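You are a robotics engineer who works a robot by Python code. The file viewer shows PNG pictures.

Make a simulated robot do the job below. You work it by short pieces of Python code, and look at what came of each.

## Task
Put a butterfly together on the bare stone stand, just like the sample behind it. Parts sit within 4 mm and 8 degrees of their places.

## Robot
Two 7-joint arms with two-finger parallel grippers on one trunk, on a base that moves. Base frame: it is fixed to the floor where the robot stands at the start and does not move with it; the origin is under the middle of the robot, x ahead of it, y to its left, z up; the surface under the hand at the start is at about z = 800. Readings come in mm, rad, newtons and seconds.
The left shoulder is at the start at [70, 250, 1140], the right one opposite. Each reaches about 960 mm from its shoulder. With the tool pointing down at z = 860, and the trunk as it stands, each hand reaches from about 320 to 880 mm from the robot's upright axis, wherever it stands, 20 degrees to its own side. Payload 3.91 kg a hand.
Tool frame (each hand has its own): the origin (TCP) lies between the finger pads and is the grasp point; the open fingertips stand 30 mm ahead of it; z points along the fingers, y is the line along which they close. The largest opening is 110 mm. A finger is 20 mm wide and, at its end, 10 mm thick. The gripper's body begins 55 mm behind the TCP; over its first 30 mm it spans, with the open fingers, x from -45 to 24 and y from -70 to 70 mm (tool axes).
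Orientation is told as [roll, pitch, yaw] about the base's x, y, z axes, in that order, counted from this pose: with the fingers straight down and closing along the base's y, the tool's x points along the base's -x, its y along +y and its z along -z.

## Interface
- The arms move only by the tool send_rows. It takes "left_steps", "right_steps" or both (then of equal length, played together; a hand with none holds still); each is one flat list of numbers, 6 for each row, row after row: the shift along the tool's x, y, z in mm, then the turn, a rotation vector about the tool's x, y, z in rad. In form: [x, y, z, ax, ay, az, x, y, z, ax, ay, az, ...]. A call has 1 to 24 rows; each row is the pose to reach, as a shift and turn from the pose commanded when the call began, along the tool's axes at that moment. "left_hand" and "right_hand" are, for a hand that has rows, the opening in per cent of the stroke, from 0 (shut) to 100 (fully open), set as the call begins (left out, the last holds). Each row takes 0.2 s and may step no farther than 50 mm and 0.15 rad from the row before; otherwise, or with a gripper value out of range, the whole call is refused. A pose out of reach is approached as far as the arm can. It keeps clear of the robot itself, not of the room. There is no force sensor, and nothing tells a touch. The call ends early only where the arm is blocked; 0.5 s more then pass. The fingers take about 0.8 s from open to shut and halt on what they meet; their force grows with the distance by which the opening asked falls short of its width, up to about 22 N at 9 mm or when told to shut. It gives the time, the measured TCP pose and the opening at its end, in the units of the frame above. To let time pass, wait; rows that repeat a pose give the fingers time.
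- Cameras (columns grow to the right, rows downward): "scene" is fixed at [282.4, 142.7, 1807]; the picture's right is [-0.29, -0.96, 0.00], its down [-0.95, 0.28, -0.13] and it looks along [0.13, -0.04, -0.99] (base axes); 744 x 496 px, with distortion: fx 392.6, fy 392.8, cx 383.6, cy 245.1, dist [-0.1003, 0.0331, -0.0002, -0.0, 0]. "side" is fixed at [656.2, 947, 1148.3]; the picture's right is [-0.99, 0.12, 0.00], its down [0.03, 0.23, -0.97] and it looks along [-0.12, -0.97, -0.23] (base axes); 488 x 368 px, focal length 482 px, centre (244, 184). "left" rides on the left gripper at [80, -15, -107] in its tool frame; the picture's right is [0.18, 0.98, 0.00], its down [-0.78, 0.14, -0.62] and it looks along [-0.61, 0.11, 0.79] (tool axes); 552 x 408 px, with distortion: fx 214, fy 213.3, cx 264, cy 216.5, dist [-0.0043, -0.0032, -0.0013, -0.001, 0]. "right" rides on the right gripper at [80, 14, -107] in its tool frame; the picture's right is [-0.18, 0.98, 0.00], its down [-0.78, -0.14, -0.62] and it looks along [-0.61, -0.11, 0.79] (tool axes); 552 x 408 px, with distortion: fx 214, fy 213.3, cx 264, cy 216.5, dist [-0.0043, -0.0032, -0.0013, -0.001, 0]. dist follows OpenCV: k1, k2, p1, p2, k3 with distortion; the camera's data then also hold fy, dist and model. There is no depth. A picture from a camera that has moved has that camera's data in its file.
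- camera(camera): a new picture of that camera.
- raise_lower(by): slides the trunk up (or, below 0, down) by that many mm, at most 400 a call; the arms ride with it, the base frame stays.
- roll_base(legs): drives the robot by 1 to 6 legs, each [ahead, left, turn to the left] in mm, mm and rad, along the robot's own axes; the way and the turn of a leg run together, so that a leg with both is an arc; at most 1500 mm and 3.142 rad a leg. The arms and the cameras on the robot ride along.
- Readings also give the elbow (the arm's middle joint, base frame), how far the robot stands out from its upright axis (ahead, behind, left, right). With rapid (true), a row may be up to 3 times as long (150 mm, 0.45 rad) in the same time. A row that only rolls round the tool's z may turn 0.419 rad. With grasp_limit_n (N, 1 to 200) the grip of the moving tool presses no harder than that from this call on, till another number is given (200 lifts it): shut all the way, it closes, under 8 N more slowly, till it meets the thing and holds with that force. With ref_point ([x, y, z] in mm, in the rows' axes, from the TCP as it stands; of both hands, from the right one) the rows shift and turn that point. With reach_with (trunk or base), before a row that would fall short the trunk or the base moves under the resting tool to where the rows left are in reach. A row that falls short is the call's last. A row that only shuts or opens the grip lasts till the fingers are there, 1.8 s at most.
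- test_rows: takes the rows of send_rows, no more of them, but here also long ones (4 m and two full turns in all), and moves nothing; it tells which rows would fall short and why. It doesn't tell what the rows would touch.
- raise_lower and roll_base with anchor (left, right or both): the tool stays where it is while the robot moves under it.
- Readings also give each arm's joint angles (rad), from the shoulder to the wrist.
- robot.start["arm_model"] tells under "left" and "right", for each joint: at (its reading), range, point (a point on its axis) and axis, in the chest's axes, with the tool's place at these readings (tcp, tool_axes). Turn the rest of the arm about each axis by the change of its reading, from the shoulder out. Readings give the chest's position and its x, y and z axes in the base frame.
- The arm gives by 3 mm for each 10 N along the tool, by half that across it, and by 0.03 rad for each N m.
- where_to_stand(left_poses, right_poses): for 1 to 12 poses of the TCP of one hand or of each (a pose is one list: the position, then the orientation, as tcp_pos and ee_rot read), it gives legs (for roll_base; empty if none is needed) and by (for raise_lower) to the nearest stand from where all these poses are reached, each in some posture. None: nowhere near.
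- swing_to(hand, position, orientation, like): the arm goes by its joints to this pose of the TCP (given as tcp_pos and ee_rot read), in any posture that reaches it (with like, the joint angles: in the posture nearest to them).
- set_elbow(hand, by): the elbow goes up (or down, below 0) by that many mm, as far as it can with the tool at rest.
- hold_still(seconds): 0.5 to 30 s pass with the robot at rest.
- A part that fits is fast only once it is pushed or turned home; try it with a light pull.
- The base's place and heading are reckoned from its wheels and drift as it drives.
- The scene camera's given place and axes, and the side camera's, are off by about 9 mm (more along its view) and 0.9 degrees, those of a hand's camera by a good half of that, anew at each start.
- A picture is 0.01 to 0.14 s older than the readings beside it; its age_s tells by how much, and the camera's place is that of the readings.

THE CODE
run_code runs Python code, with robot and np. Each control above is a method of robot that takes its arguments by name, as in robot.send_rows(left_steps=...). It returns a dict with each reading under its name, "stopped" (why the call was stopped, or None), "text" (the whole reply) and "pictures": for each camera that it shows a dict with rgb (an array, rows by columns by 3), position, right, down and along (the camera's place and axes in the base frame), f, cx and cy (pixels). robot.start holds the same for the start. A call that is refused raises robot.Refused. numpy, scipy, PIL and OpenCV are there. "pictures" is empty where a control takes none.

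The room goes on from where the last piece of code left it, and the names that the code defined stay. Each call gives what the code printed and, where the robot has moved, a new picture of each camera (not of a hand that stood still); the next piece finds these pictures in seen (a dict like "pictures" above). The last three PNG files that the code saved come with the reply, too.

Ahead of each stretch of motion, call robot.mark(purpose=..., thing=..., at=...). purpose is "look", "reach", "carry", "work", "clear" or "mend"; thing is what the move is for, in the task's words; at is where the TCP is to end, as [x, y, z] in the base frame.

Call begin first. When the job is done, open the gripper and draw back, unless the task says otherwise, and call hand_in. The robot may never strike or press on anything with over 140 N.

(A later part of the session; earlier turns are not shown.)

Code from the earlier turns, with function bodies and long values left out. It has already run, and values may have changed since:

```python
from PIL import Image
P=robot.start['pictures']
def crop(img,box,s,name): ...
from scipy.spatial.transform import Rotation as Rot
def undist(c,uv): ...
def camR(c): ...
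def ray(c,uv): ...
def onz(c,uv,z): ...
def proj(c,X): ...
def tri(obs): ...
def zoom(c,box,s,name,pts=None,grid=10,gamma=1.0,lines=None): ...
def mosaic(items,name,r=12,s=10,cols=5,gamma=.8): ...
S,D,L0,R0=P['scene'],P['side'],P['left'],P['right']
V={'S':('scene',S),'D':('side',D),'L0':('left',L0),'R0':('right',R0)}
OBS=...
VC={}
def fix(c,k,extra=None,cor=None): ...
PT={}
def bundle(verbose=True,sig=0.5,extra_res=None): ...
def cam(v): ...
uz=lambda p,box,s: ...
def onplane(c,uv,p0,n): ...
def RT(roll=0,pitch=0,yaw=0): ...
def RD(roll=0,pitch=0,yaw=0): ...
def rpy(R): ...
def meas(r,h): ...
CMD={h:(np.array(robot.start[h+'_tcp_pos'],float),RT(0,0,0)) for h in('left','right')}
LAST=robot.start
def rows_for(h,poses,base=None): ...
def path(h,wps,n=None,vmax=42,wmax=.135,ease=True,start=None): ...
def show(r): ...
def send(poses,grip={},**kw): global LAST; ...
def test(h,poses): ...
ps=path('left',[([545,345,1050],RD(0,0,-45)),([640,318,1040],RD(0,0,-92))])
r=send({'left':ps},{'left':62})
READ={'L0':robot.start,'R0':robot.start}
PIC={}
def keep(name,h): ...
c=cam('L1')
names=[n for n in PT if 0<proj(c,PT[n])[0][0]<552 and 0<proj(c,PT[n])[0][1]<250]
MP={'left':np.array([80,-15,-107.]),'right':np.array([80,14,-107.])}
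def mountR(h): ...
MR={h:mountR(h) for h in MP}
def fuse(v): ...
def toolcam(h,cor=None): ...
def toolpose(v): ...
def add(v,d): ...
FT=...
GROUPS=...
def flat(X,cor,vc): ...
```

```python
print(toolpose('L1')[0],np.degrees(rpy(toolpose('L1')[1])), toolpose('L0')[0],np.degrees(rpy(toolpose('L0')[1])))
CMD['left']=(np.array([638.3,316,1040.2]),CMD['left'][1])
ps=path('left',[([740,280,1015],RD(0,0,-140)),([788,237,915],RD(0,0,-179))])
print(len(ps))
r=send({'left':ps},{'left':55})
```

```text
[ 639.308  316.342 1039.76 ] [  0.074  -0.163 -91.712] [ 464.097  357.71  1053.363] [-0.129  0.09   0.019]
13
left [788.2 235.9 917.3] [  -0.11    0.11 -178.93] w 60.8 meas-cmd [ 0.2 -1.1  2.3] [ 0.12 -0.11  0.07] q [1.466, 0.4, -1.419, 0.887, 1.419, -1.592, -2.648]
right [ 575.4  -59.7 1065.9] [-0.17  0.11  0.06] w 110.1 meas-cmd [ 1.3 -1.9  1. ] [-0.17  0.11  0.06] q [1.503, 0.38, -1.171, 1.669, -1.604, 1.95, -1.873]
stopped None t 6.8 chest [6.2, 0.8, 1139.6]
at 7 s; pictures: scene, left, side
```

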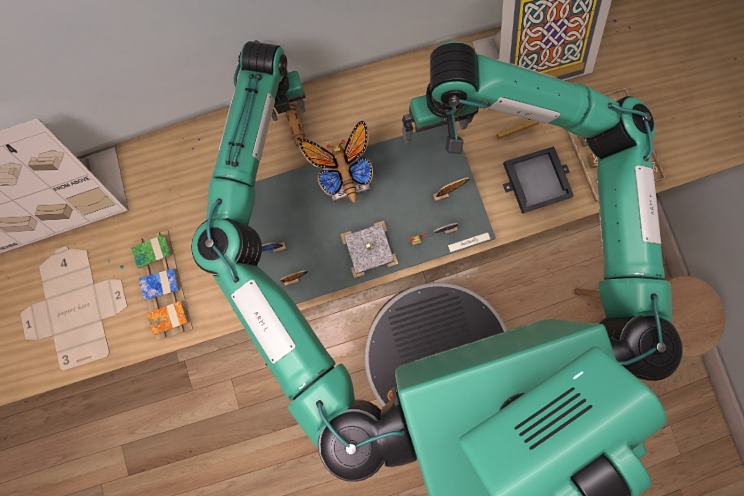

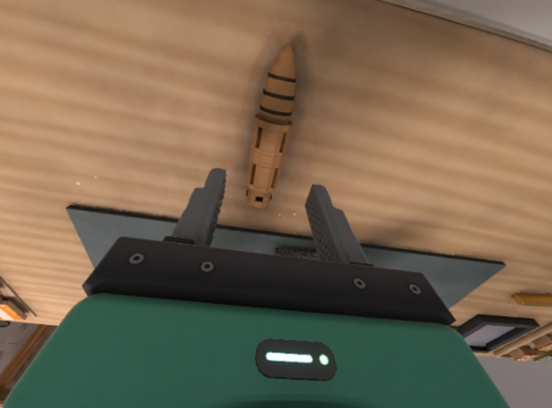

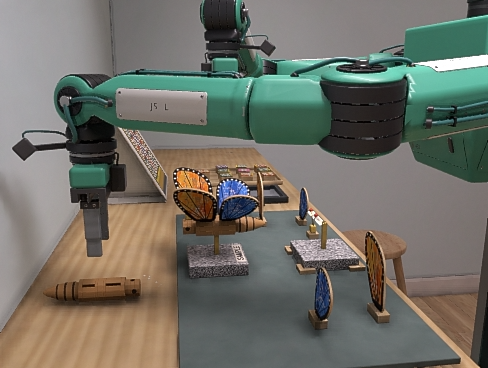

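```python
keep('L2','left'); fuse('L2'); print(LAST['left_elbow'])
c=cam('L2')
names=[n for n in PT if 0<proj(c,PT[n])[0][0]<552 and 0<proj(c,PT[n])[0][1]<280]
zoom(c,(230,105,320,225),11,'a.png',pts=proj(c,[PT[n] for n in names]),gamma=.7,grid=5)
zoom(c,(245,30,315,130),11,'b.png',pts=proj(c,[PT[n] for n in names]),gamma=.7,grid=5)
mosaic([(c,proj(c,PT[n])[0],n) for n in ('matFL','matFR','ssFL','speck1')],'c.png',r=16,s=10,cols=4,gamma=.6)
```

```text
L2 mount [  81.099  -15.009 -104.908] [[0.1795, 0.9838, 0.0003], [-0.7757, 0.1417, -0.615], [-0.605, 0.1102, 0.7886]] 0.04
[445.0, 390.6, 1102.8]
at 7 s; pictures: a.png, b.png, c.png
```

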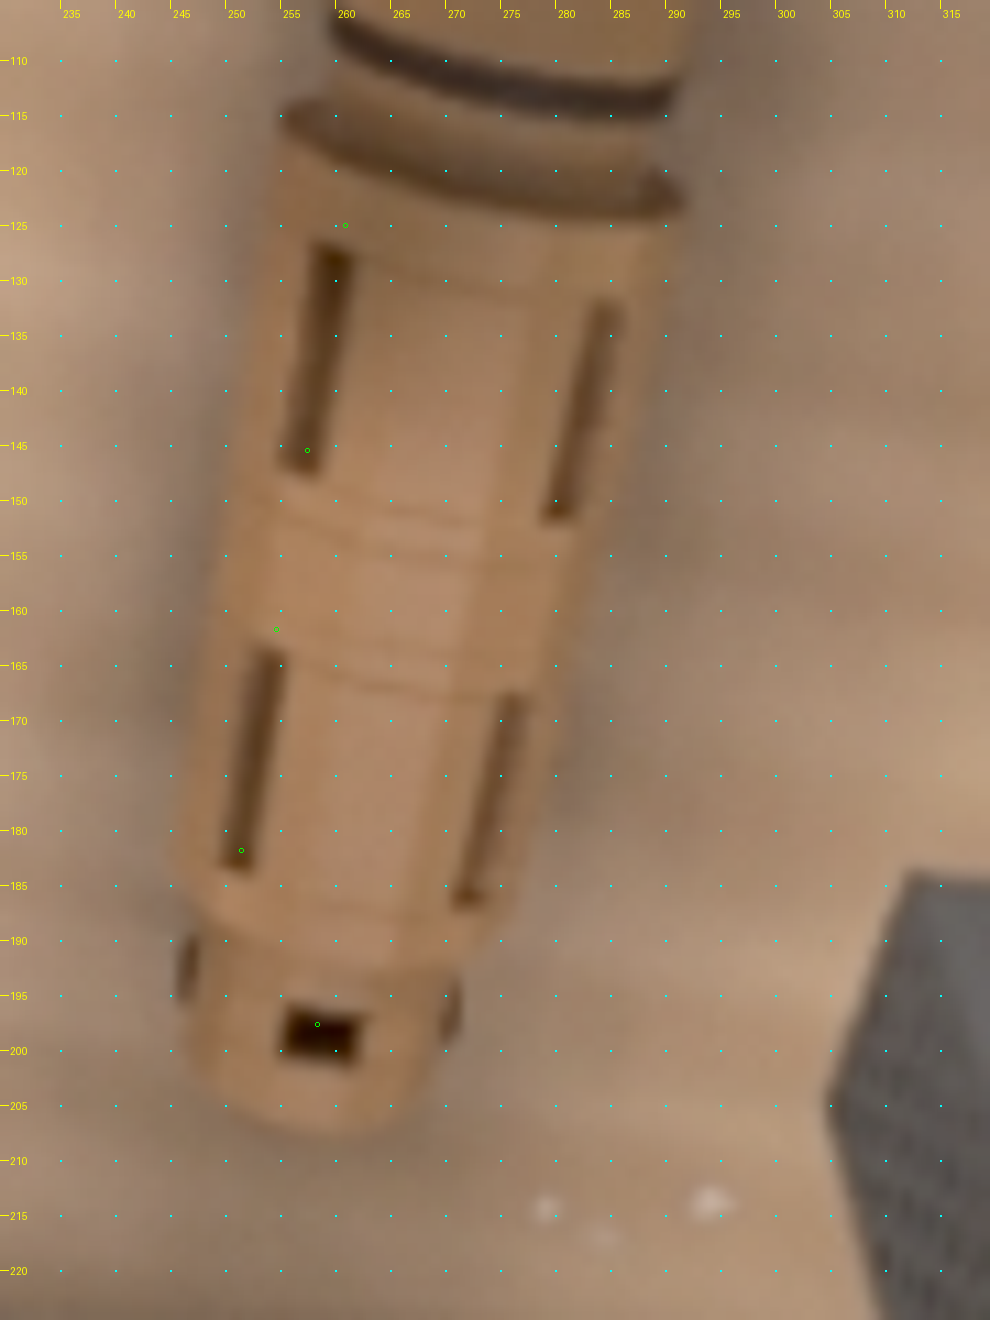

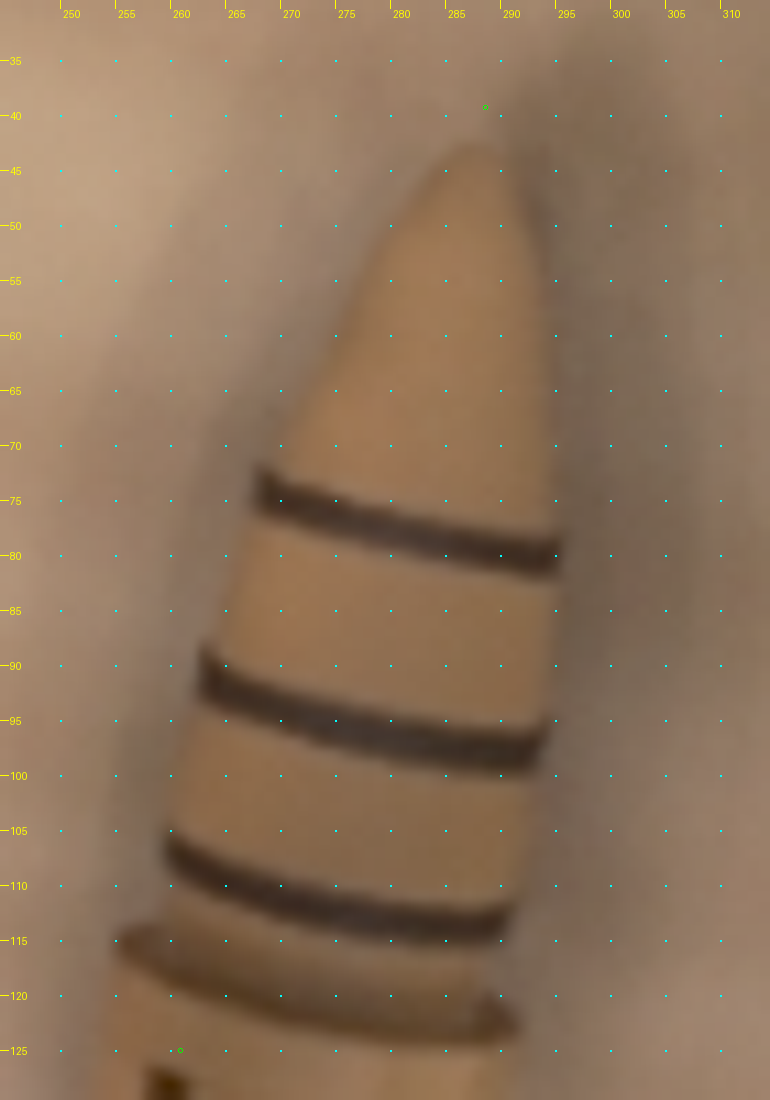

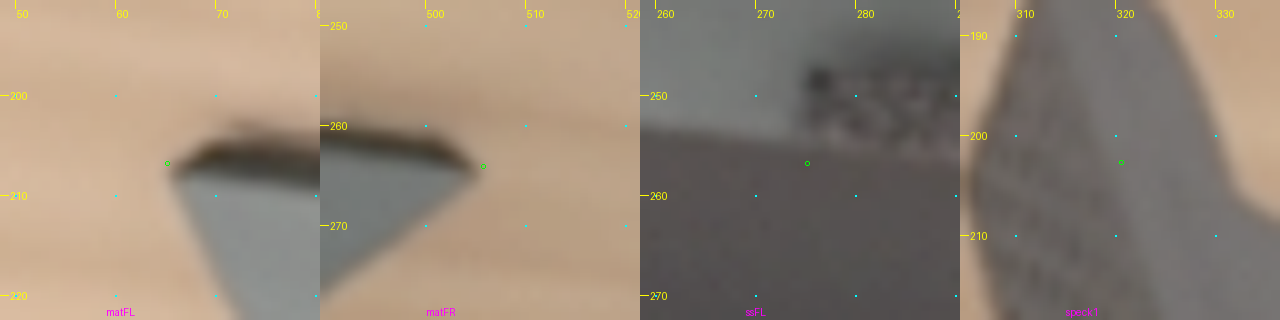

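```python
add('L2',{'sl1':(250.9,184),'sl2':(254,163.4),'sl3':(256.7,147.9),'sl4':(259.9,126.7),'bhole':(258.6,198.6),'btail':(288,42.3),'matFL':(65.3,207.7),'matFR':(505.5,265),
'sr1':(271.8,187.3),'sr2':(276.3,167.4),'sr3':(280,152.2),'sr4':(284.7,131.8)})
add('R0',{'sr1':(429.5,197.7),'sr2':(426.6,207),'sr3':(424.8,213.6),'sr4':(422.5,220.4)})
GROUPS.append(['sl1','sl2','sl3','sl4','sr1','sr2','sr3','sr4'])
s=bundle(extra_res=flat)
for h in FT: print(proj(toolcam(h),[a for a,b in FT[h]])-np.array([b for a,b in FT[h]]))
print(VC); print(toolpose('L2')[0],np.degrees(rpy(toolpose('L2')[1])))
```

```text
scene [ 0.3 -0.8  5.5] [-0.004  0.004  0.001]
side [ 0.1 -0.6  5.7] [-0.008 -0.001 -0.005]
left [-2.6  1.1  3. ] [0.003 0.003 0.002]
right [-4.6 -6.  -3.8] [ 0.007 -0.     0.001]
matFL [666.7 465.  805.2] {'S': (-0.1, 0.3), 'L0': (-0.1, 0.3), 'L2': (0.1, 0.0)}
matNL [328.7 457.8 805.3] {'S': (-0.1, -0.4), 'L0': (0.1, -0.3), 'D': (-0.3, 0.1)}
matFR [ 681.1 -173.8  805.3] {'R0': (-0.0, -0.1), 'D': (-0.2, -0.1), 'L2': (-0.0, 0.0)}
brFR [469.6  82.8 814.3] {'S': (-0.4, -0.1), 'R0': (-0.2, 0.1), 'D': (-0.3, -0.1), 'L0': (0.1, -0.4), 'L1': (-0.1, -0.0)}
brFL [467.2 200.4 814.1] {'S': (-0.0, 0.4), 'L0': (0.0, 0.2), 'D': (-0.0, -0.0), 'L1': (-0.1, 0.2)}
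brNL [350.3 196.8 814.1] {'S': (-0.1, 0.0), 'D': (0.2, -0.2), 'L1': (0.1, 0.0)}
stFL [457.3 190.3 827.3] {'S': (-0.2, -0.1), 'L0': (0.0, 0.4), 'D': (0.5, 0.1), 'L1': (-0.2, 0.5)}
stFR [460.9  91.6 827.7] {'S': (0.0, -1.2), 'L0': (0.1, -0.4), 'D': (0.1, 0.5), 'L1': (0.0, 0.1)}
stNL [359.6 189.1 827.4] {'S': (-0.1, 0.2), 'D': (0.1, -0.4), 'L1': (0.3, -0.0)}
stNR [363.3  90.6 827.4] {'S': (-0.0, -0.7), 'D': (0.5, -0.0)}
post [409.9 139.7 878.6] {'S': (0.1, 0.1), 'L0': (-0.1, 0.1), 'D': (-0.1, 0.2), 'L1': (-0.3, -0.1)}
stail [518.2 142.5 882.8] {'S': (0.5, -0.2), 'R0': (0.3, -0.3), 'L0': (-0.2, 0.0), 'D': (-1.3, 0.5)}
sballR [651.8 127.2 937.3] {'S': (0.0, -0.0), 'R0': (0.0, -0.0)}
sballL [650.9 163.2 936.8] {'S': (-0.0, 0.3), 'R0': (-0.0, 0.2)}
ballR [398.1   1.4 860.5] {'S': (-0.0, 0.2), 'D': (-0.1, -0.0)}
ballL [397.4  37.5 860. ] {'S': (-0.0, 0.2), 'D': (-0.1, -0.0)}
hOL_NL [381.1 368.7 817.3] {'L0': (0.2, -0.0), 'S': (-0.5, 0.2), 'D': (0.1, -0.5), 'L1': (0.2, 0.1)}
hOL_NR [382.2 331.8 817.5] {'L0': (-0.1, -0.1), 'S': (-0.4, -0.1)}
hOL_FL [398.7 369.3 817.5] {'L0': (-0.3, -0.2), 'D': (-0.2, -0.2), 'L1': (0.1, -0.4)}
hOL_FR [399.7 332.2 817.6] {'L0': (-0.3, -0.1), 'D': (-0.0, -0.0), 'L1': (0.0, -0.3)}
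hBL_NR [471.3 341.5 817.6] {'L0': (0.2, 0.0), 'S': (0.3, -0.0)}
hBL_NL [470.3 373.5 817.7] {'L0': (-0.4, 0.4), 'D': (0.5, 0.3)}
hBL_FR [489.5 342.1 817.7] {'L0': (0.5, -0.1), 'D': (-0.1, 0.2), 'S': (0.3, 0.2), 'L1': (0.1, 0.2)}
hOR_NL [480.5 -58.9 817.5] {'R0': (0.0, -0.0), 'S': (0.0, -0.1)}
hOR_NR [481.1 -96.4 817.5] {'R0': (0.0, -0.0), 'S': (0.0, -0.1)}
hOR_FL [498.5 -58.4 817.5] {'R0': (0.2, 0.0), 'S': (0.3, 0.0)}
ssFR [655.8  98.2 827.5] {'R0': (-0.0, -0.0), 'D': (-0.0, 0.0)}
ssNR [555.4  92.1 827.4] {'R0': (0.0, 0.5), 'D': (0.8, -0.0)}
speck1 [730.2 153.4 797.8] {'S': (0.0, -0.0), 'R0': (0.0, 0.0), 'D': (0.1, 0.0), 'L1': (0.1, 0.0)}
ssFL [652.8 195.7 827.6] {'L1': (-0.1, 0.2), 'D': (-0.0, 0.4)}
btail [874.9 237.3 814.8] {'S': (-0.1, 0.1), 'D': (-0.0, -0.1), 'L1': (-0.2, -0.1), 'L2': (0.0, -0.1)}
bhole [741.2 234.8 827.2] {'S': (0.4, 0.2), 'D': (-0.1, 0.1), 'R0': (0.0, 0.2), 'L1': (0.1, -0.1), 'L2': (-0.0, 0.1)}
sl1 [757.5 245.8 827.3] {'D': (0.0, -0.2), 'L1': (-0.2, -0.1), 'L2': (-0.0, -0.2)}
sl2 [779.9 246.4 827.2] {'D': (-0.1, -0.1), 'L1': (0.1, -0.0), 'L2': (0.0, 0.1)}
sl3 [795.6 246.6 827.3] {'D': (0.1, -0.2), 'L1': (-0.1, -0.1), 'L2': (-0.0, -0.1)}
sl4 [814.1 247.1 827.2] {'D': (-0.1, -0.0), 'L1': (0.3, -0.1), 'L2': (0.1, 0.2)}
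sr1 [757.9 223.9 827.4] {'L2': (0.0, -0.1), 'R0': (0.0, -0.1)}
sr2 [780.3 224.5 827.3] {'L2': (0.0, -0.0), 'R0': (0.0, -0.0)}
sr3 [795.9 224.7 827.5] {'L2': (-0.0, -0.1), 'R0': (-0.1, -0.3)}
sr4 [814.5 225.1 827.4] {'L2': (-0.0, -0.0), 'R0': (-0.1, -0.1)}
[[ 0.349  0.874]
 [-0.039 -0.005]
 [-0.404 -0.319]]
[[-0.111  0.095]
 [-0.232 -0.173]]
{'L0': array([-0.336, -0.191, -0.487,  0.001, -0.001, -0.   ]), 'R0': array([ 0.293, -0.078, -0.113,  0.001,  0.001,  0.   ]), 'L1': array([ 0.284, -0.169,  0.088, -0.   ,  0.001,  0.001]), 'L2': array([ 0.02 , -0.185, -0.039,  0.001,  0.   ,  0.   ])}
[789.092 235.971 916.042] [  -0.178    0.198 -178.876]
at 7 s; pictures: none, as the robot has not moved
```

```python
ps=path('left',[([786.8,236.5,832.5],RD(0,0,-178.85))],n=4)
r=send({'left':ps}); print(r['left_elbow'])
```

```text
left [786.7 234.8 832.9] [  -0.06    0.   -178.88] w 60.8 meas-cmd [-0.1 -1.7  0.4] [ 0.06  0.   -0.03] q [1.356, 0.37, -1.419, 0.827, 1.37, -1.485, -2.674]
right [ 575.5  -59.9 1065.7] [-0.17  0.11  0.06] w 110.1 meas-cmd [ 1.4 -2.1  0.8] [-0.17  0.11  0.06] q [1.503, 0.38, -1.171, 1.669, -1.604, 1.95, -1.873]
stopped None t 8.1 chest [5.9, 0.5, 1139.3]
[440.1, 375.0, 1063.3]
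at 8 s; pictures: scene, left, side
```

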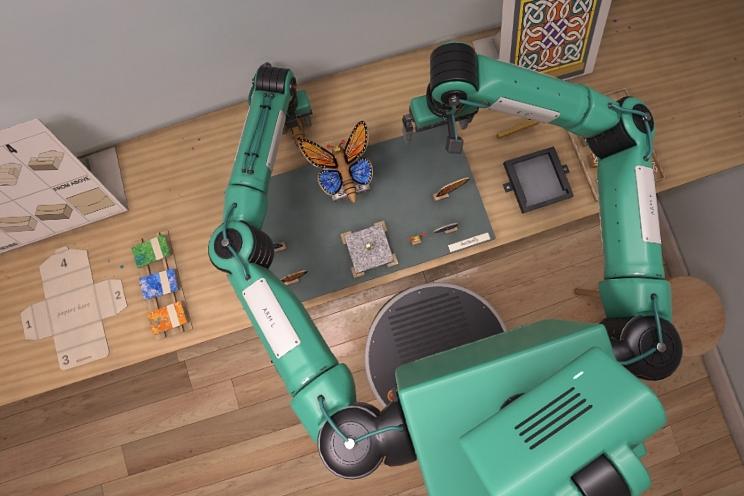

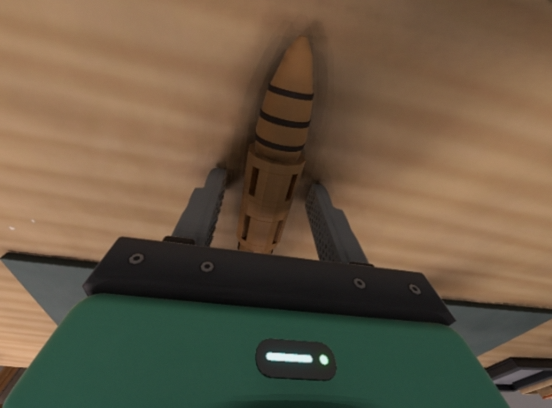

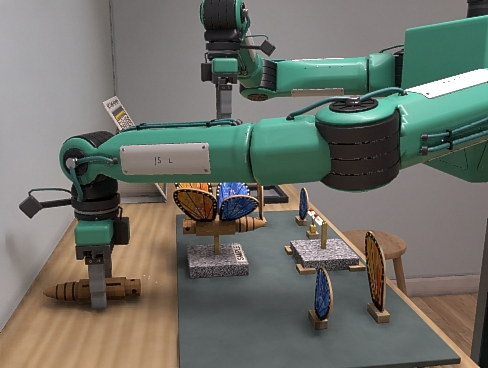

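```python
keep('L3','left'); fuse('L3')
c=cam('L3')
names=['sl1','sl2','sl3','sl4','sr1','sr2','sr3','sr4','btail']
zoom(c,(205,135,335,260),9,'a.png',pts=proj(c,[PT[n] for n in names]),gamma=.55,grid=5)
zoom(c,(240,25,330,160),8,'b.png',pts=proj(c,[PT[n] for n in names]),gamma=.55,grid=5)
zoom(seen['side'],(30,230,160,320),9,'c.png',gamma=.7)
print(toolpose('L3'))
```

```text
L3 mount [  82.419  -15.595 -106.684] [[0.178, 0.984, 0.0008], [-0.7756, 0.1408, -0.6154], [-0.6056, 0.1089, 0.7883]] 0.022
(array([787.928, 235.336, 832.692]), array([[ 1.   ,  0.019,  0.   ],
       [ 0.019, -1.   ,  0.003],
       [ 0.   , -0.003, -1.   ]]))
at 8 s; pictures: a.png, b.png, c.png
```

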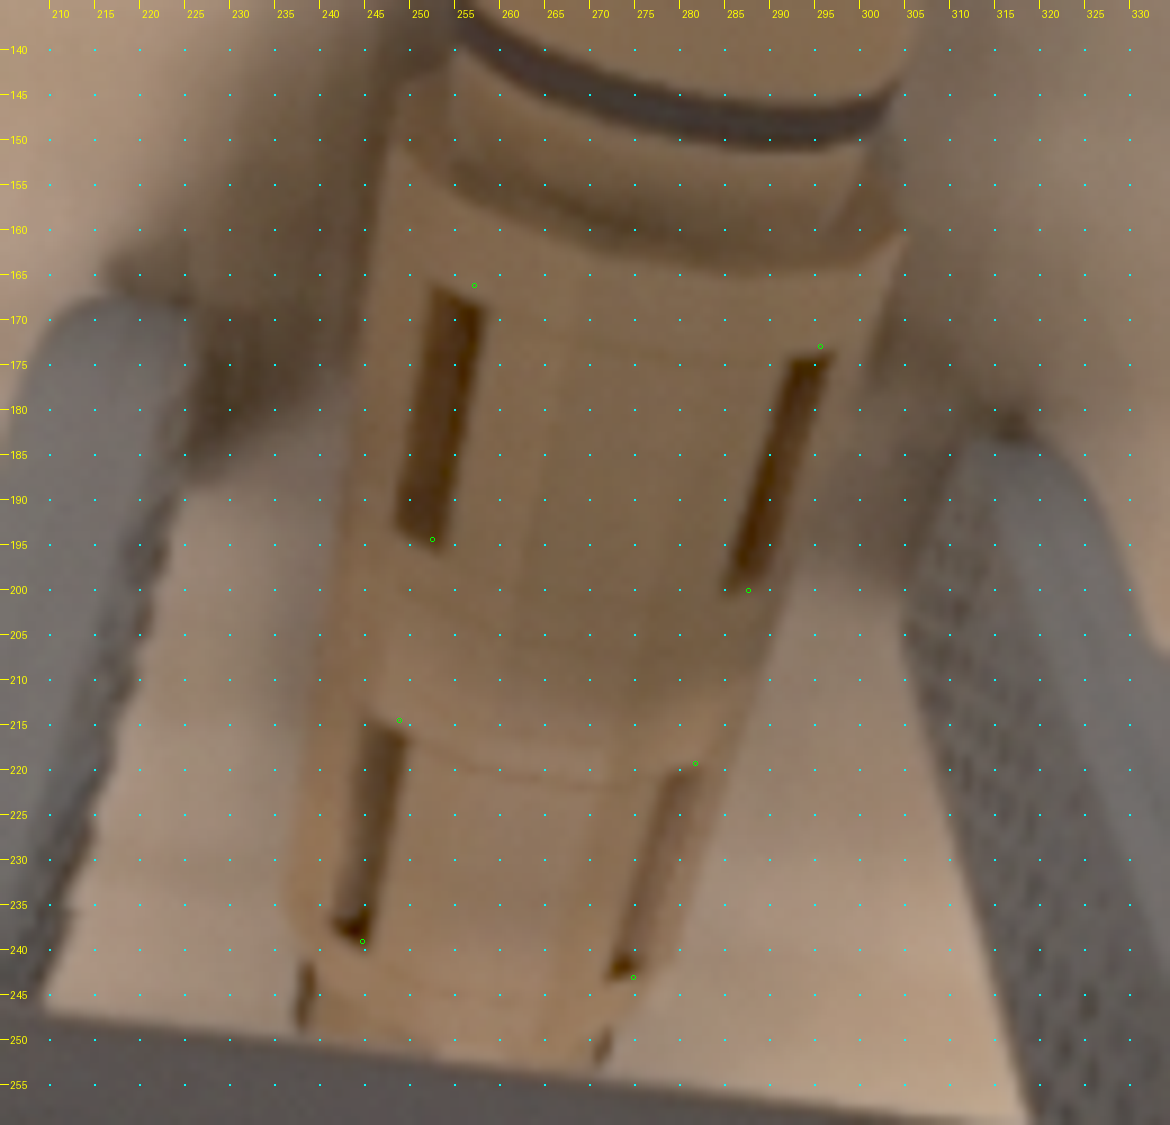

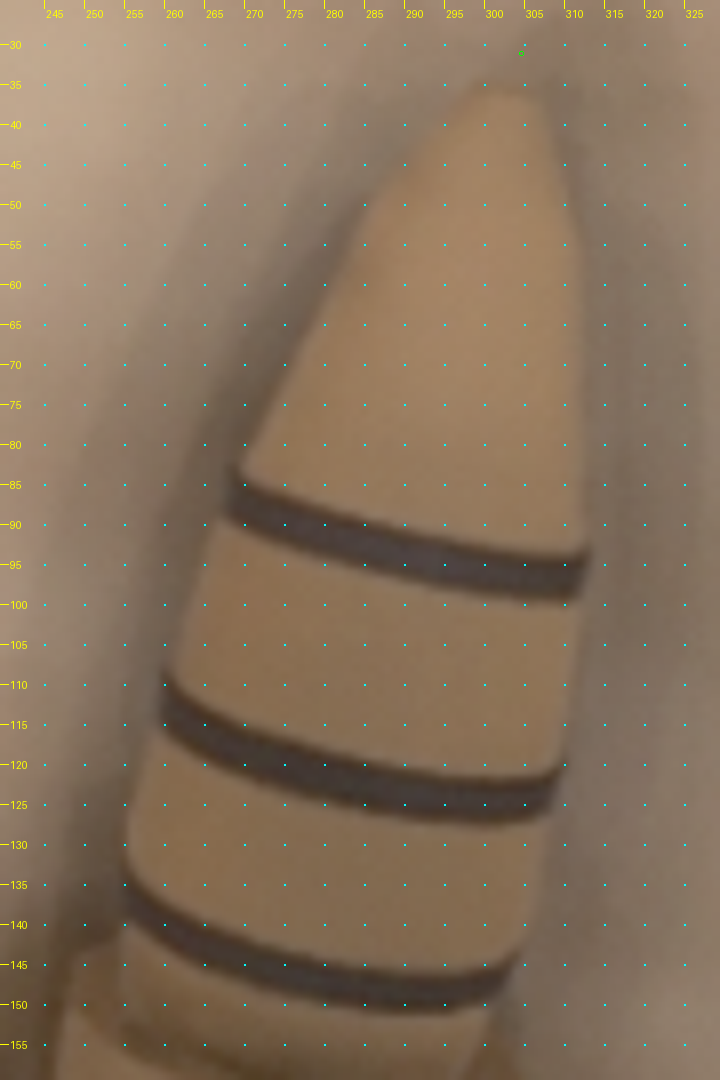

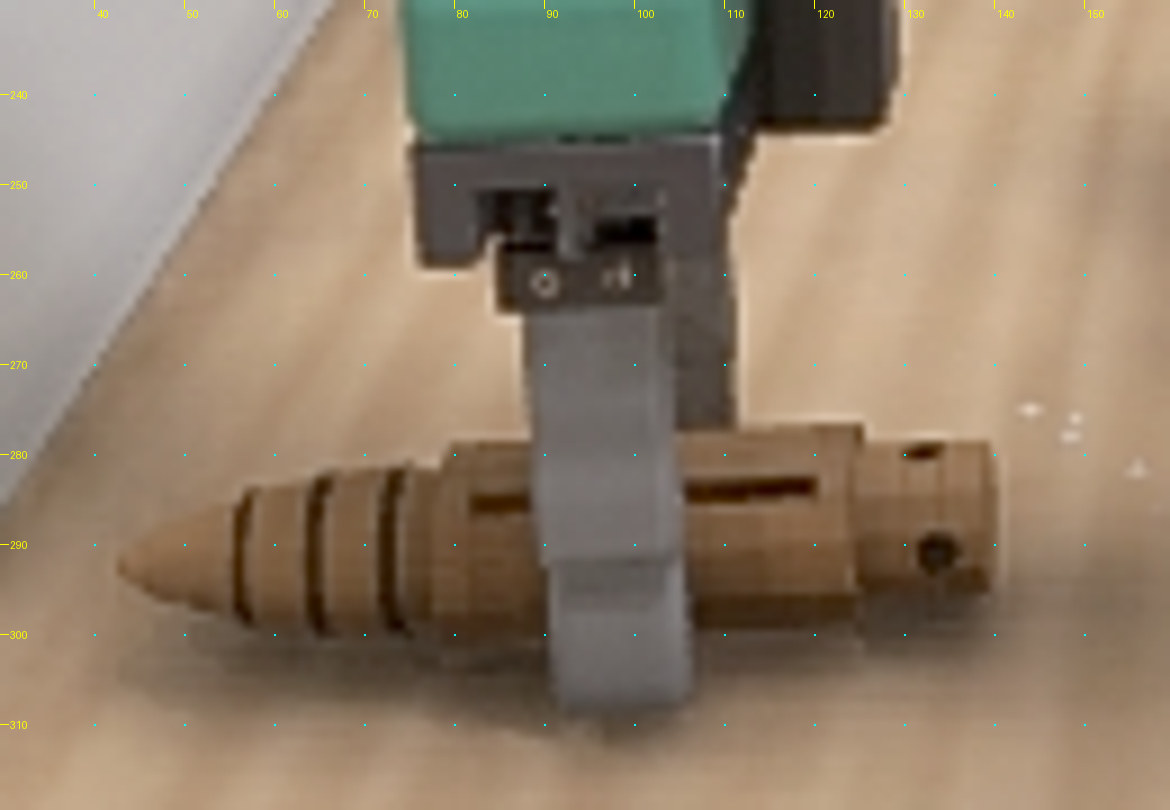

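```python
add('L3',{'sl1':(243.2,239),'sl2':(247.5,215),'sl3':(251,194.8),'sl4':(255.7,167.3),'sr1':(273.2,243.3),'sr2':(280.5,219.7),'sr3':(286.3,200.3),'sr4':(294.7,173.8),'btail':(303.5,34.8)})
r=send({'left':[CMD['left']]},{'left':0})
```

```text
left [786.8 235.  832.9] [   0.     -0.17 -178.93] w 33.5 meas-cmd [ 0.  -1.5  0.4] [-0.    0.17 -0.08] q [1.356, 0.37, -1.417, 0.824, 1.37, -1.487, -2.676]
right [ 575.6  -59.9 1065.6] [-0.17  0.11  0.06] w 110.1 meas-cmd [ 1.5 -2.1  0.7] [-0.17  0.11  0.06] q [1.503, 0.38, -1.171, 1.669, -1.604, 1.95, -1.873]
stopped None t 8.9 chest [5.9, 0.5, 1139.3]
at 9 s; pictures: scene, left, side
```

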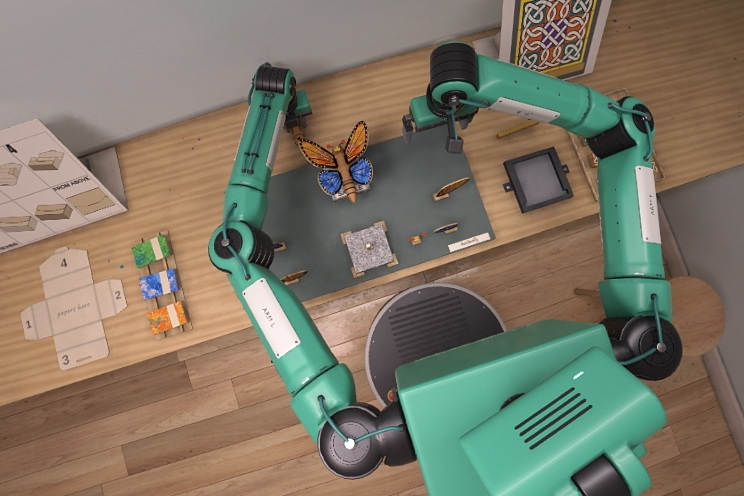

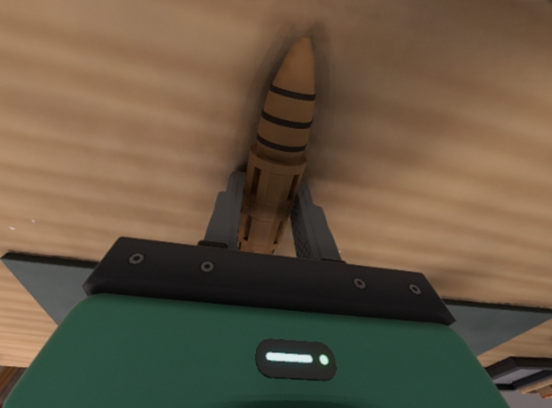

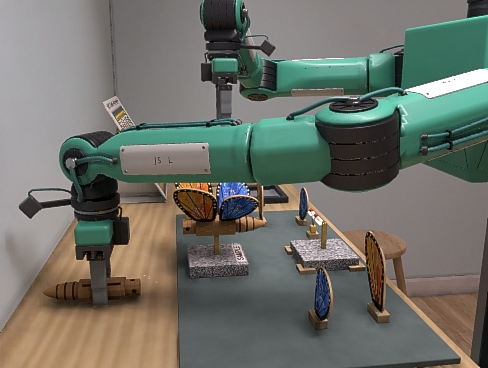

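```python
keep('L4','left'); fuse('L4')
robot.mark(purpose='carry',thing='butterfly body',at=[410,140,897])
ps=path('left',[([786,238,880],RD(0,0,-177)),([780,248,950],RD(0,0,-164)),([735,278,1020],RD(0,0,-135)),([610,280,1032],RD(0,0,-92)),([485,235,1010],RD(0,0,-46)),([420,186,955],RD(0,0,-11))],vmax=46,wmax=.145,n=24)
print(len(ps))
for p,R in ps: print(p.round(0),np.degrees(rpy(R)).round(0))
if len(ps)<=24:
    t=test('left',ps)
    if 'every row' in t['text']: r=send({'left':ps})
```

```text
L4 mount [  82.287  -15.767 -106.847] [[0.1792, 0.9838, 0.0007], [-0.7764, 0.1418, -0.6141], [-0.6042, 0.1095, 0.7892]] 0.054
24
[787. 237. 858.] [   0.    0. -178.]
[785. 240. 900.] [   0.    0. -173.]
[781. 246. 942.] [   0.    0. -166.]
[775. 254. 969.] [   0.    0. -158.]
[764. 264. 992.] [   0.    0. -151.]
[ 751.  273. 1010.] [   0.    0. -143.]
[ 736.  278. 1020.] [   0.    0. -136.]
[ 719.  279. 1023.] [   0.    0. -128.]
[ 698.  279. 1027.] [   0.    0. -120.]
[ 675.  280. 1029.] [   0.    0. -113.]
[ 651.  280. 1031.] [   0.    0. -105.]
[ 627.  280. 1032.] [  0.   0. -98.]
[ 605.  280. 1032.] [  0.   0. -90.]
[ 583.  277. 1031.] [  0.   0. -83.]
[ 561.  271. 1028.] [  0.   0. -75.]
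[ 539.  262. 1024.] [  0.   0. -67.]
[ 519.  253. 1020.] [  0.   0. -60.]
[ 500.  243. 1015.] [  0.   0. -52.]
[ 482.  233. 1009.] [  0.   0. -45.]
[ 466.  224. 1001.] [  0.   0. -37.]
[451. 214. 990.] [  0.   0. -30.]
[438. 203. 977.] [  0.   0. -22.]
[425. 191. 962.] [  0.   0. -14.]
[420. 186. 955.] [  0.   0. -11.]
every row is in reach
left [420.7 185.3 956.5] [ -0.06   0.   -11.23] w 0.0 meas-cmd [ 0.7 -0.7  1.5] [-0.06  0.01 -0.23] q [1.405, 0.871, -1.349, 2.302, 1.552, -1.71, 1.223]
right [ 575.5  -59.5 1065.7] [-0.17  0.11  0.06] w 110.1 meas-cmd [ 1.4 -1.7  0.8] [-0.17  0.11  0.06] q [1.506, 0.379, -1.169, 1.663, -1.602, 1.953, -1.876]
stopped None t 14.3 chest [4.7, 0.7, 1137.1]
at 14 s; pictures: scene, left, side
```

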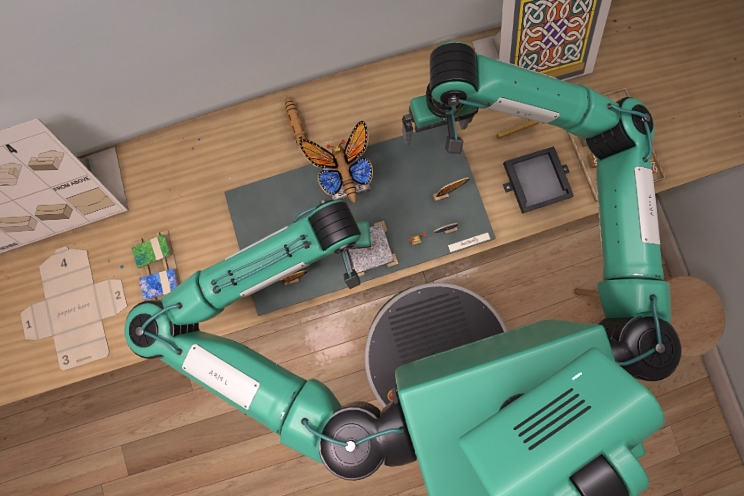

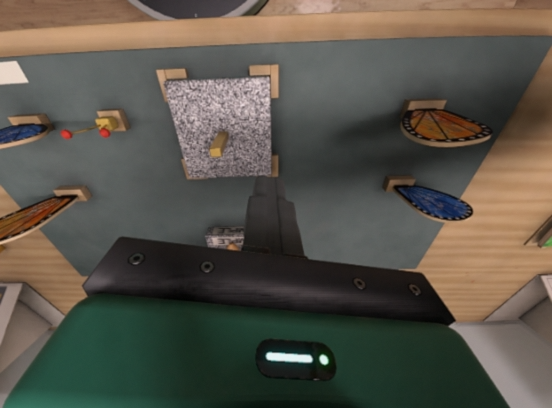

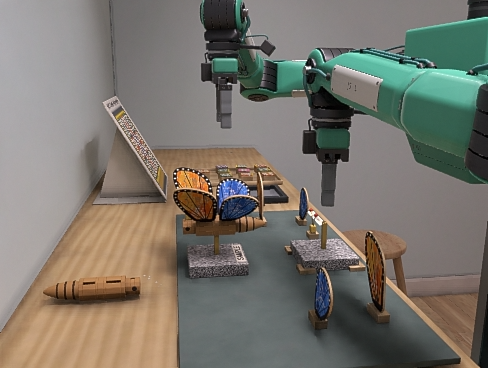

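```python
keep('L5','left'); fuse('L5')
a=zoom(D,(30,255,160,315),9,None,gamma=.8); b=zoom(seen['side'],(30,255,160,315),9,None,gamma=.8); c_=zoom(PIC['L4']['side'],(30,255,160,315),9,None,gamma=.8)
M=Image.new('RGB',(a.width,a.height*3)); M.paste(a,(0,0)); M.paste(b,(0,a.height)); M.paste(c_,(0,2*a.height)); M.save('a.png')
zoom(V['L4'][1],(195,130,345,265),9,'b.png',gamma=.5,grid=5)
a=zoom(S,(275,90,315,152),14,None,gamma=.8); b=zoom(seen['scene'],(275,90,315,152),14,None,gamma=.8)
M=Image.new('RGB',(a.width*2,a.height)); M.paste(a,(0,0)); M.paste(b,(a.width,0)); M.save('c.png')
print(READ['L4']['text'])
```

```text
L5 mount [  80.173  -14.29  -105.486] [[0.1819, 0.9833, 0.0011], [-0.7754, 0.1441, -0.6148], [-0.6047, 0.111, 0.7887]] 0.048
clock: 8.9
left_tcp_pos: [786.8, 235.0, 832.9]
left_ee_rot: [0.0, -0.003, -3.123]
left_gripper_width: 33.5
left_joint angles: [1.356, 0.37, -1.417, 0.824, 1.37, -1.487, -2.676]
left_elbow: [440.1, 375.0, 1063.3]
right_tcp_pos: [575.6, -59.9, 1065.6]
right_ee_rot: [-0.003, 0.002, 0.001]
right_gripper_width: 110.1
right_joint angles: [1.503, 0.38, -1.171, 1.669, -1.604, 1.95, -1.873]
right_elbow: [446.7, -379.8, 1123.9]
left joints allow a turn about the tool's z of: [0.175, -5.76]
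trunk travel left (down, up): [-575.0, 365.0]
robot x, y, heading: [4.0, 1.1, 0.0]
stands out: [895.0, 290.0, 452.0, 459.0]
chest position: [5.9, 0.5, 1139.3]
chest axes: [[1.0, 0.0, -0.0049], [0.0, 1.0, -0.0003], [0.0049, 0.0003, 1.0]]
at 14 s; pictures: a.png, b.png, c.png
```

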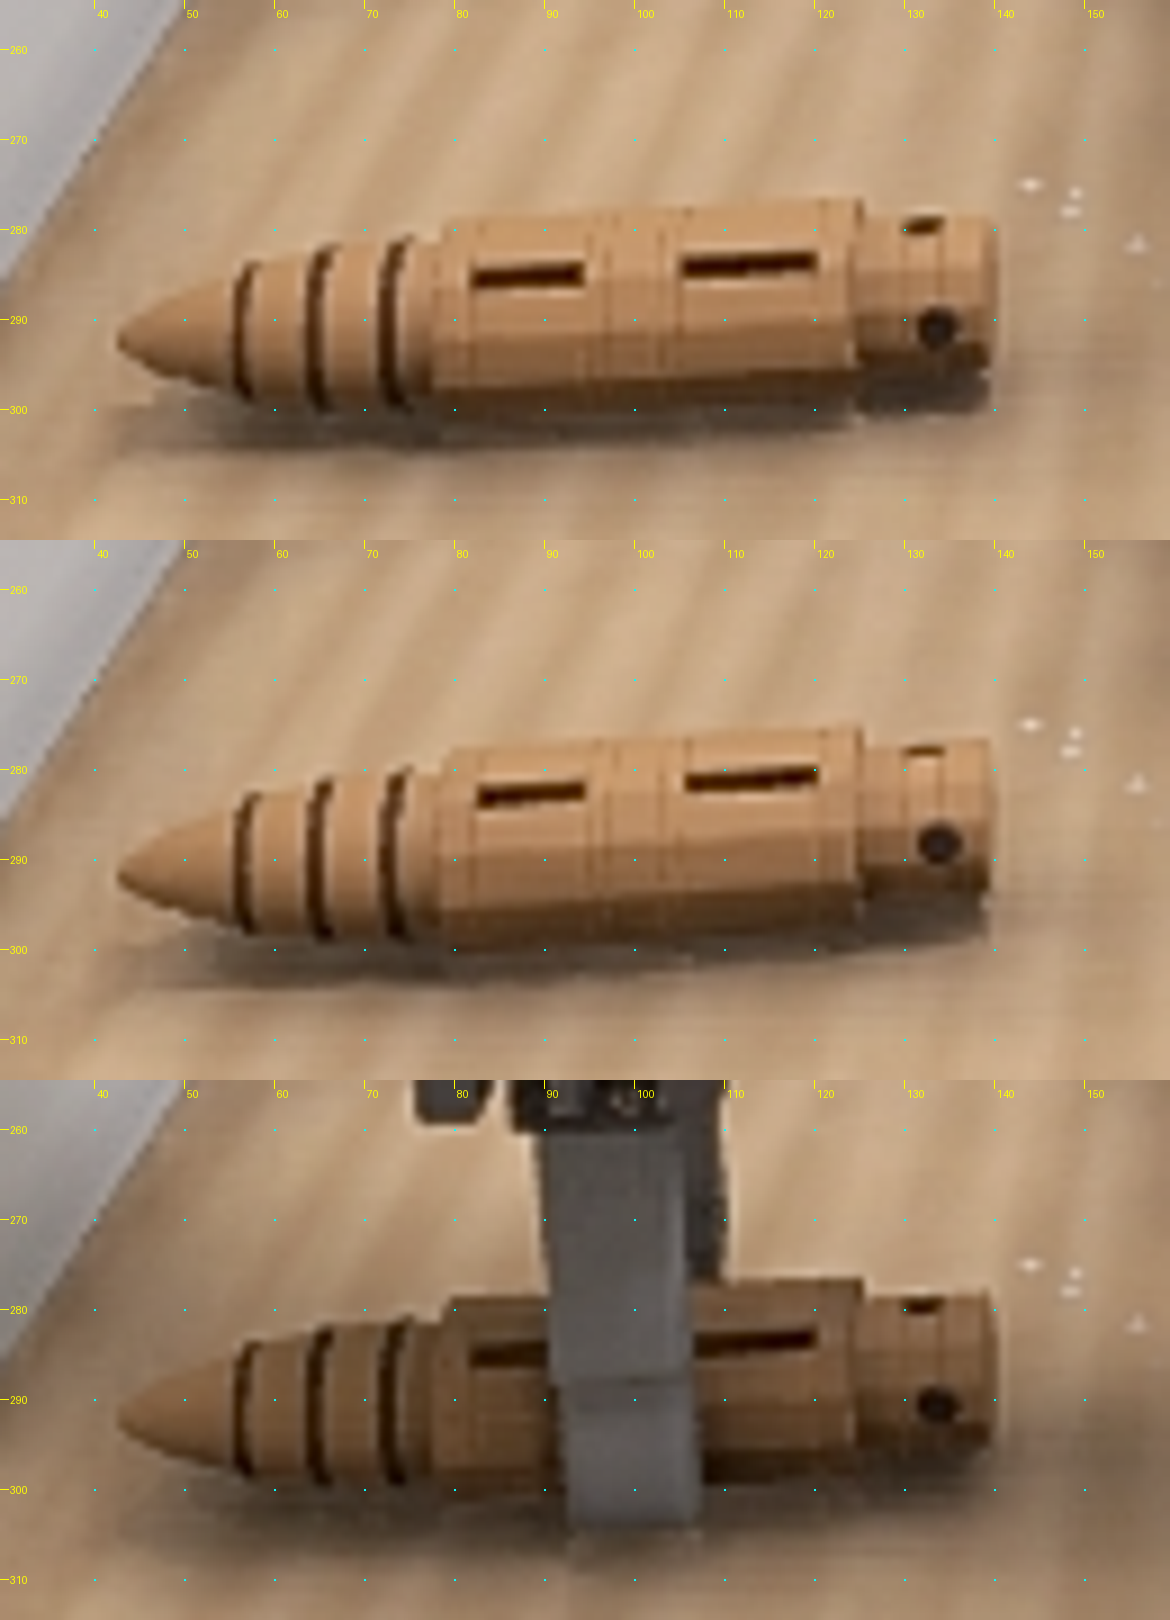

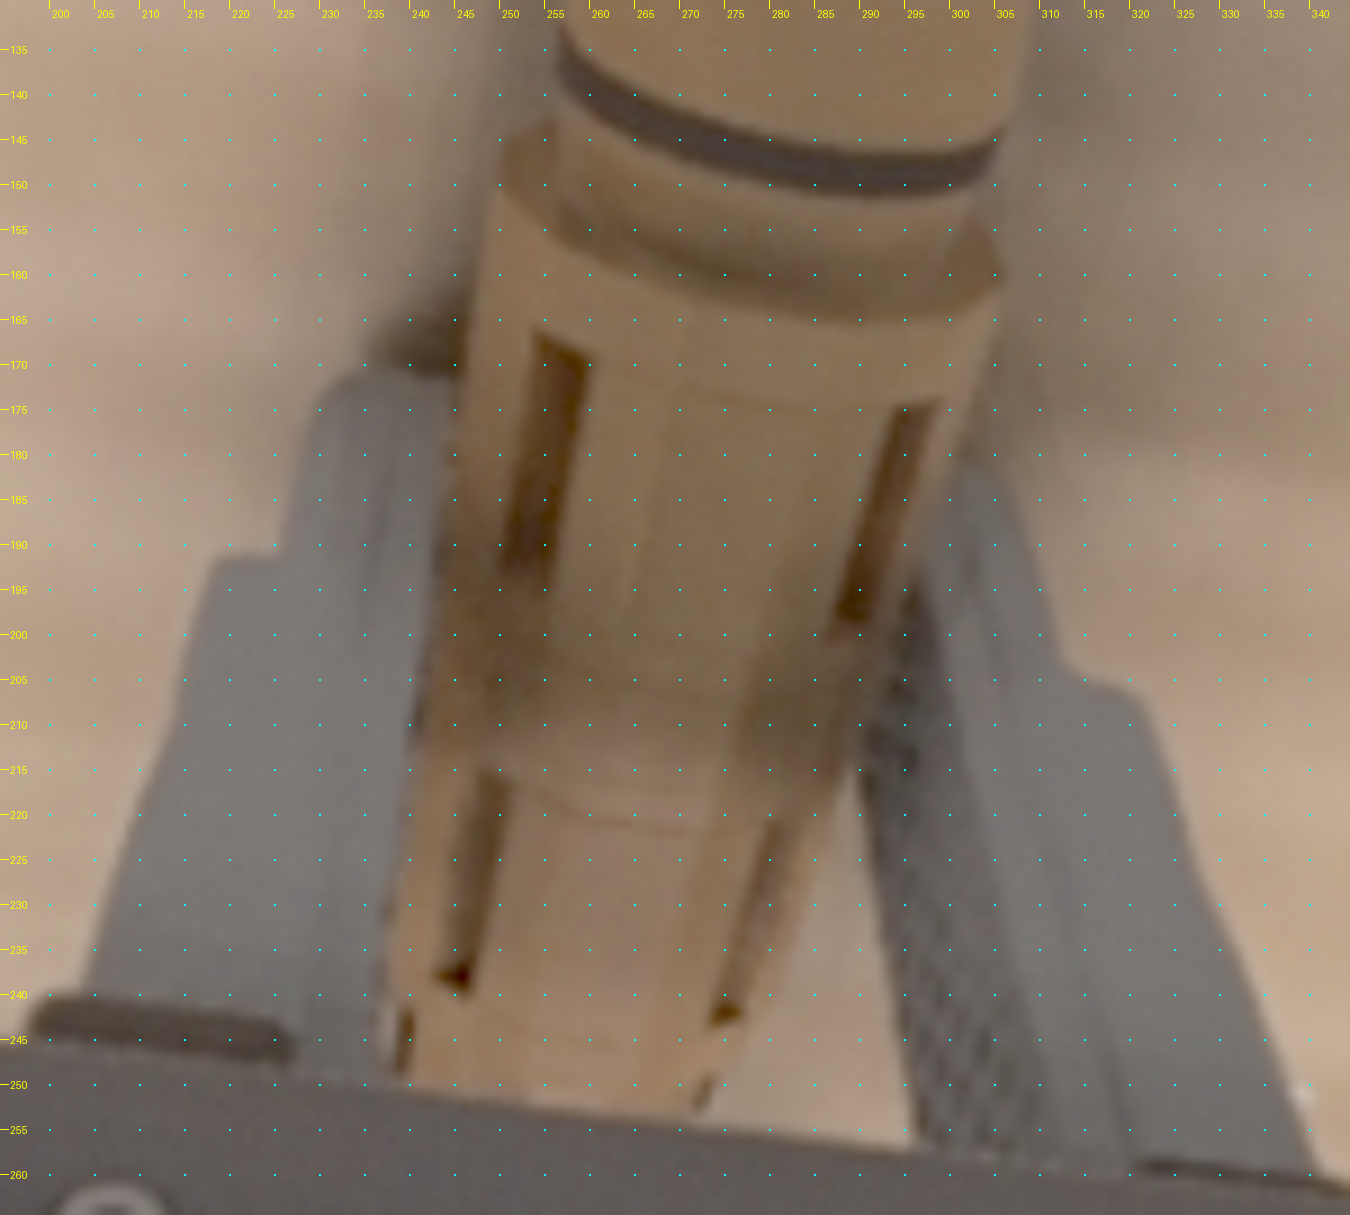

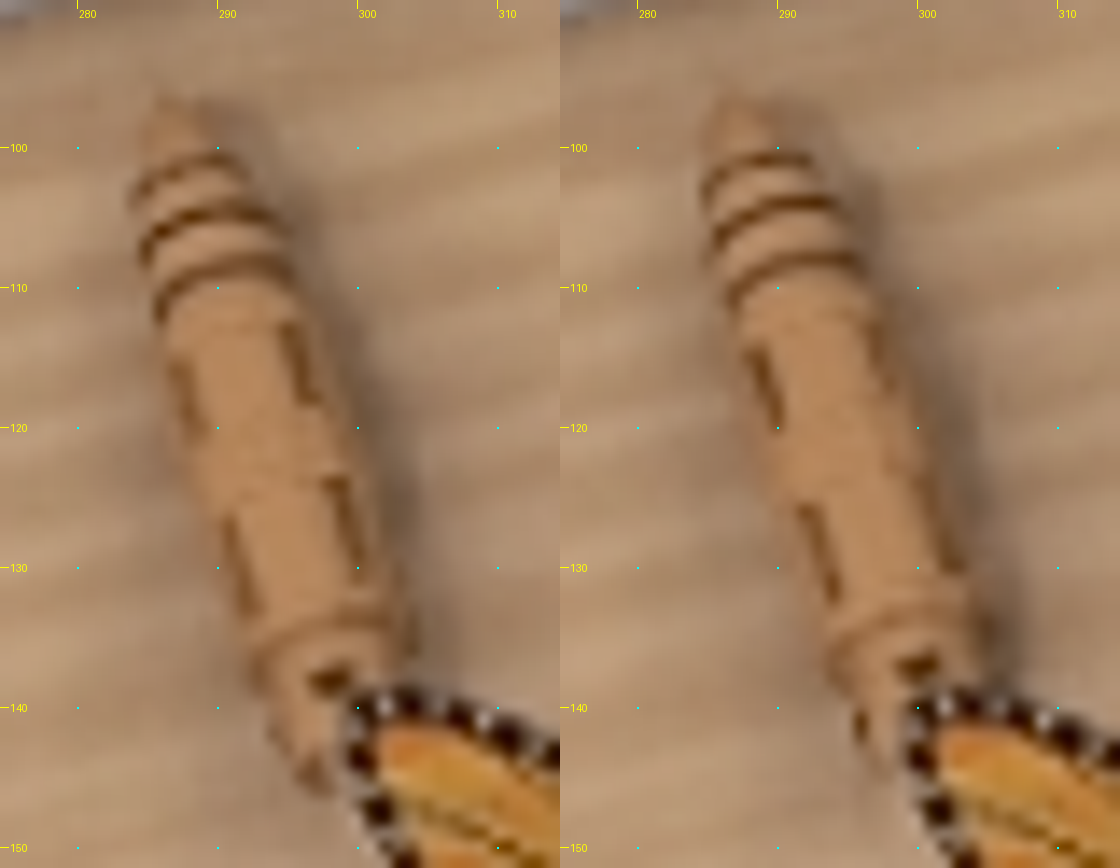

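```python
q=robot.camera(camera='side')['pictures']['side']
a=zoom(D,(30,265,160,310),10,None,gamma=.8); b=zoom(PIC['L5']['side'],(30,265,160,310),10,None,gamma=.8); c_=zoom(q,(30,265,160,310),10,None,gamma=.8)
M=Image.new('RGB',(a.width,a.height*3)); M.paste(a,(0,0)); M.paste(b,(0,a.height)); M.paste(c_,(0,2*a.height)); M.save('a.png')
c=cam('L5')
names=[n for n in PT if 0<proj(c,PT[n])[0][0]<552 and 0<proj(c,PT[n])[0][1]<280]
zoom(c,(150,55,290,190),9,'b.png',pts=proj(c,[PT[n] for n in names]),gamma=.8,grid=5)
zoom(c,(0,100,140,250),9,'c.png',pts=proj(c,[PT[n] for n in names]),gamma=.7,grid=5)
```

```text
at 14 s; pictures: a.png, b.png, c.png
```

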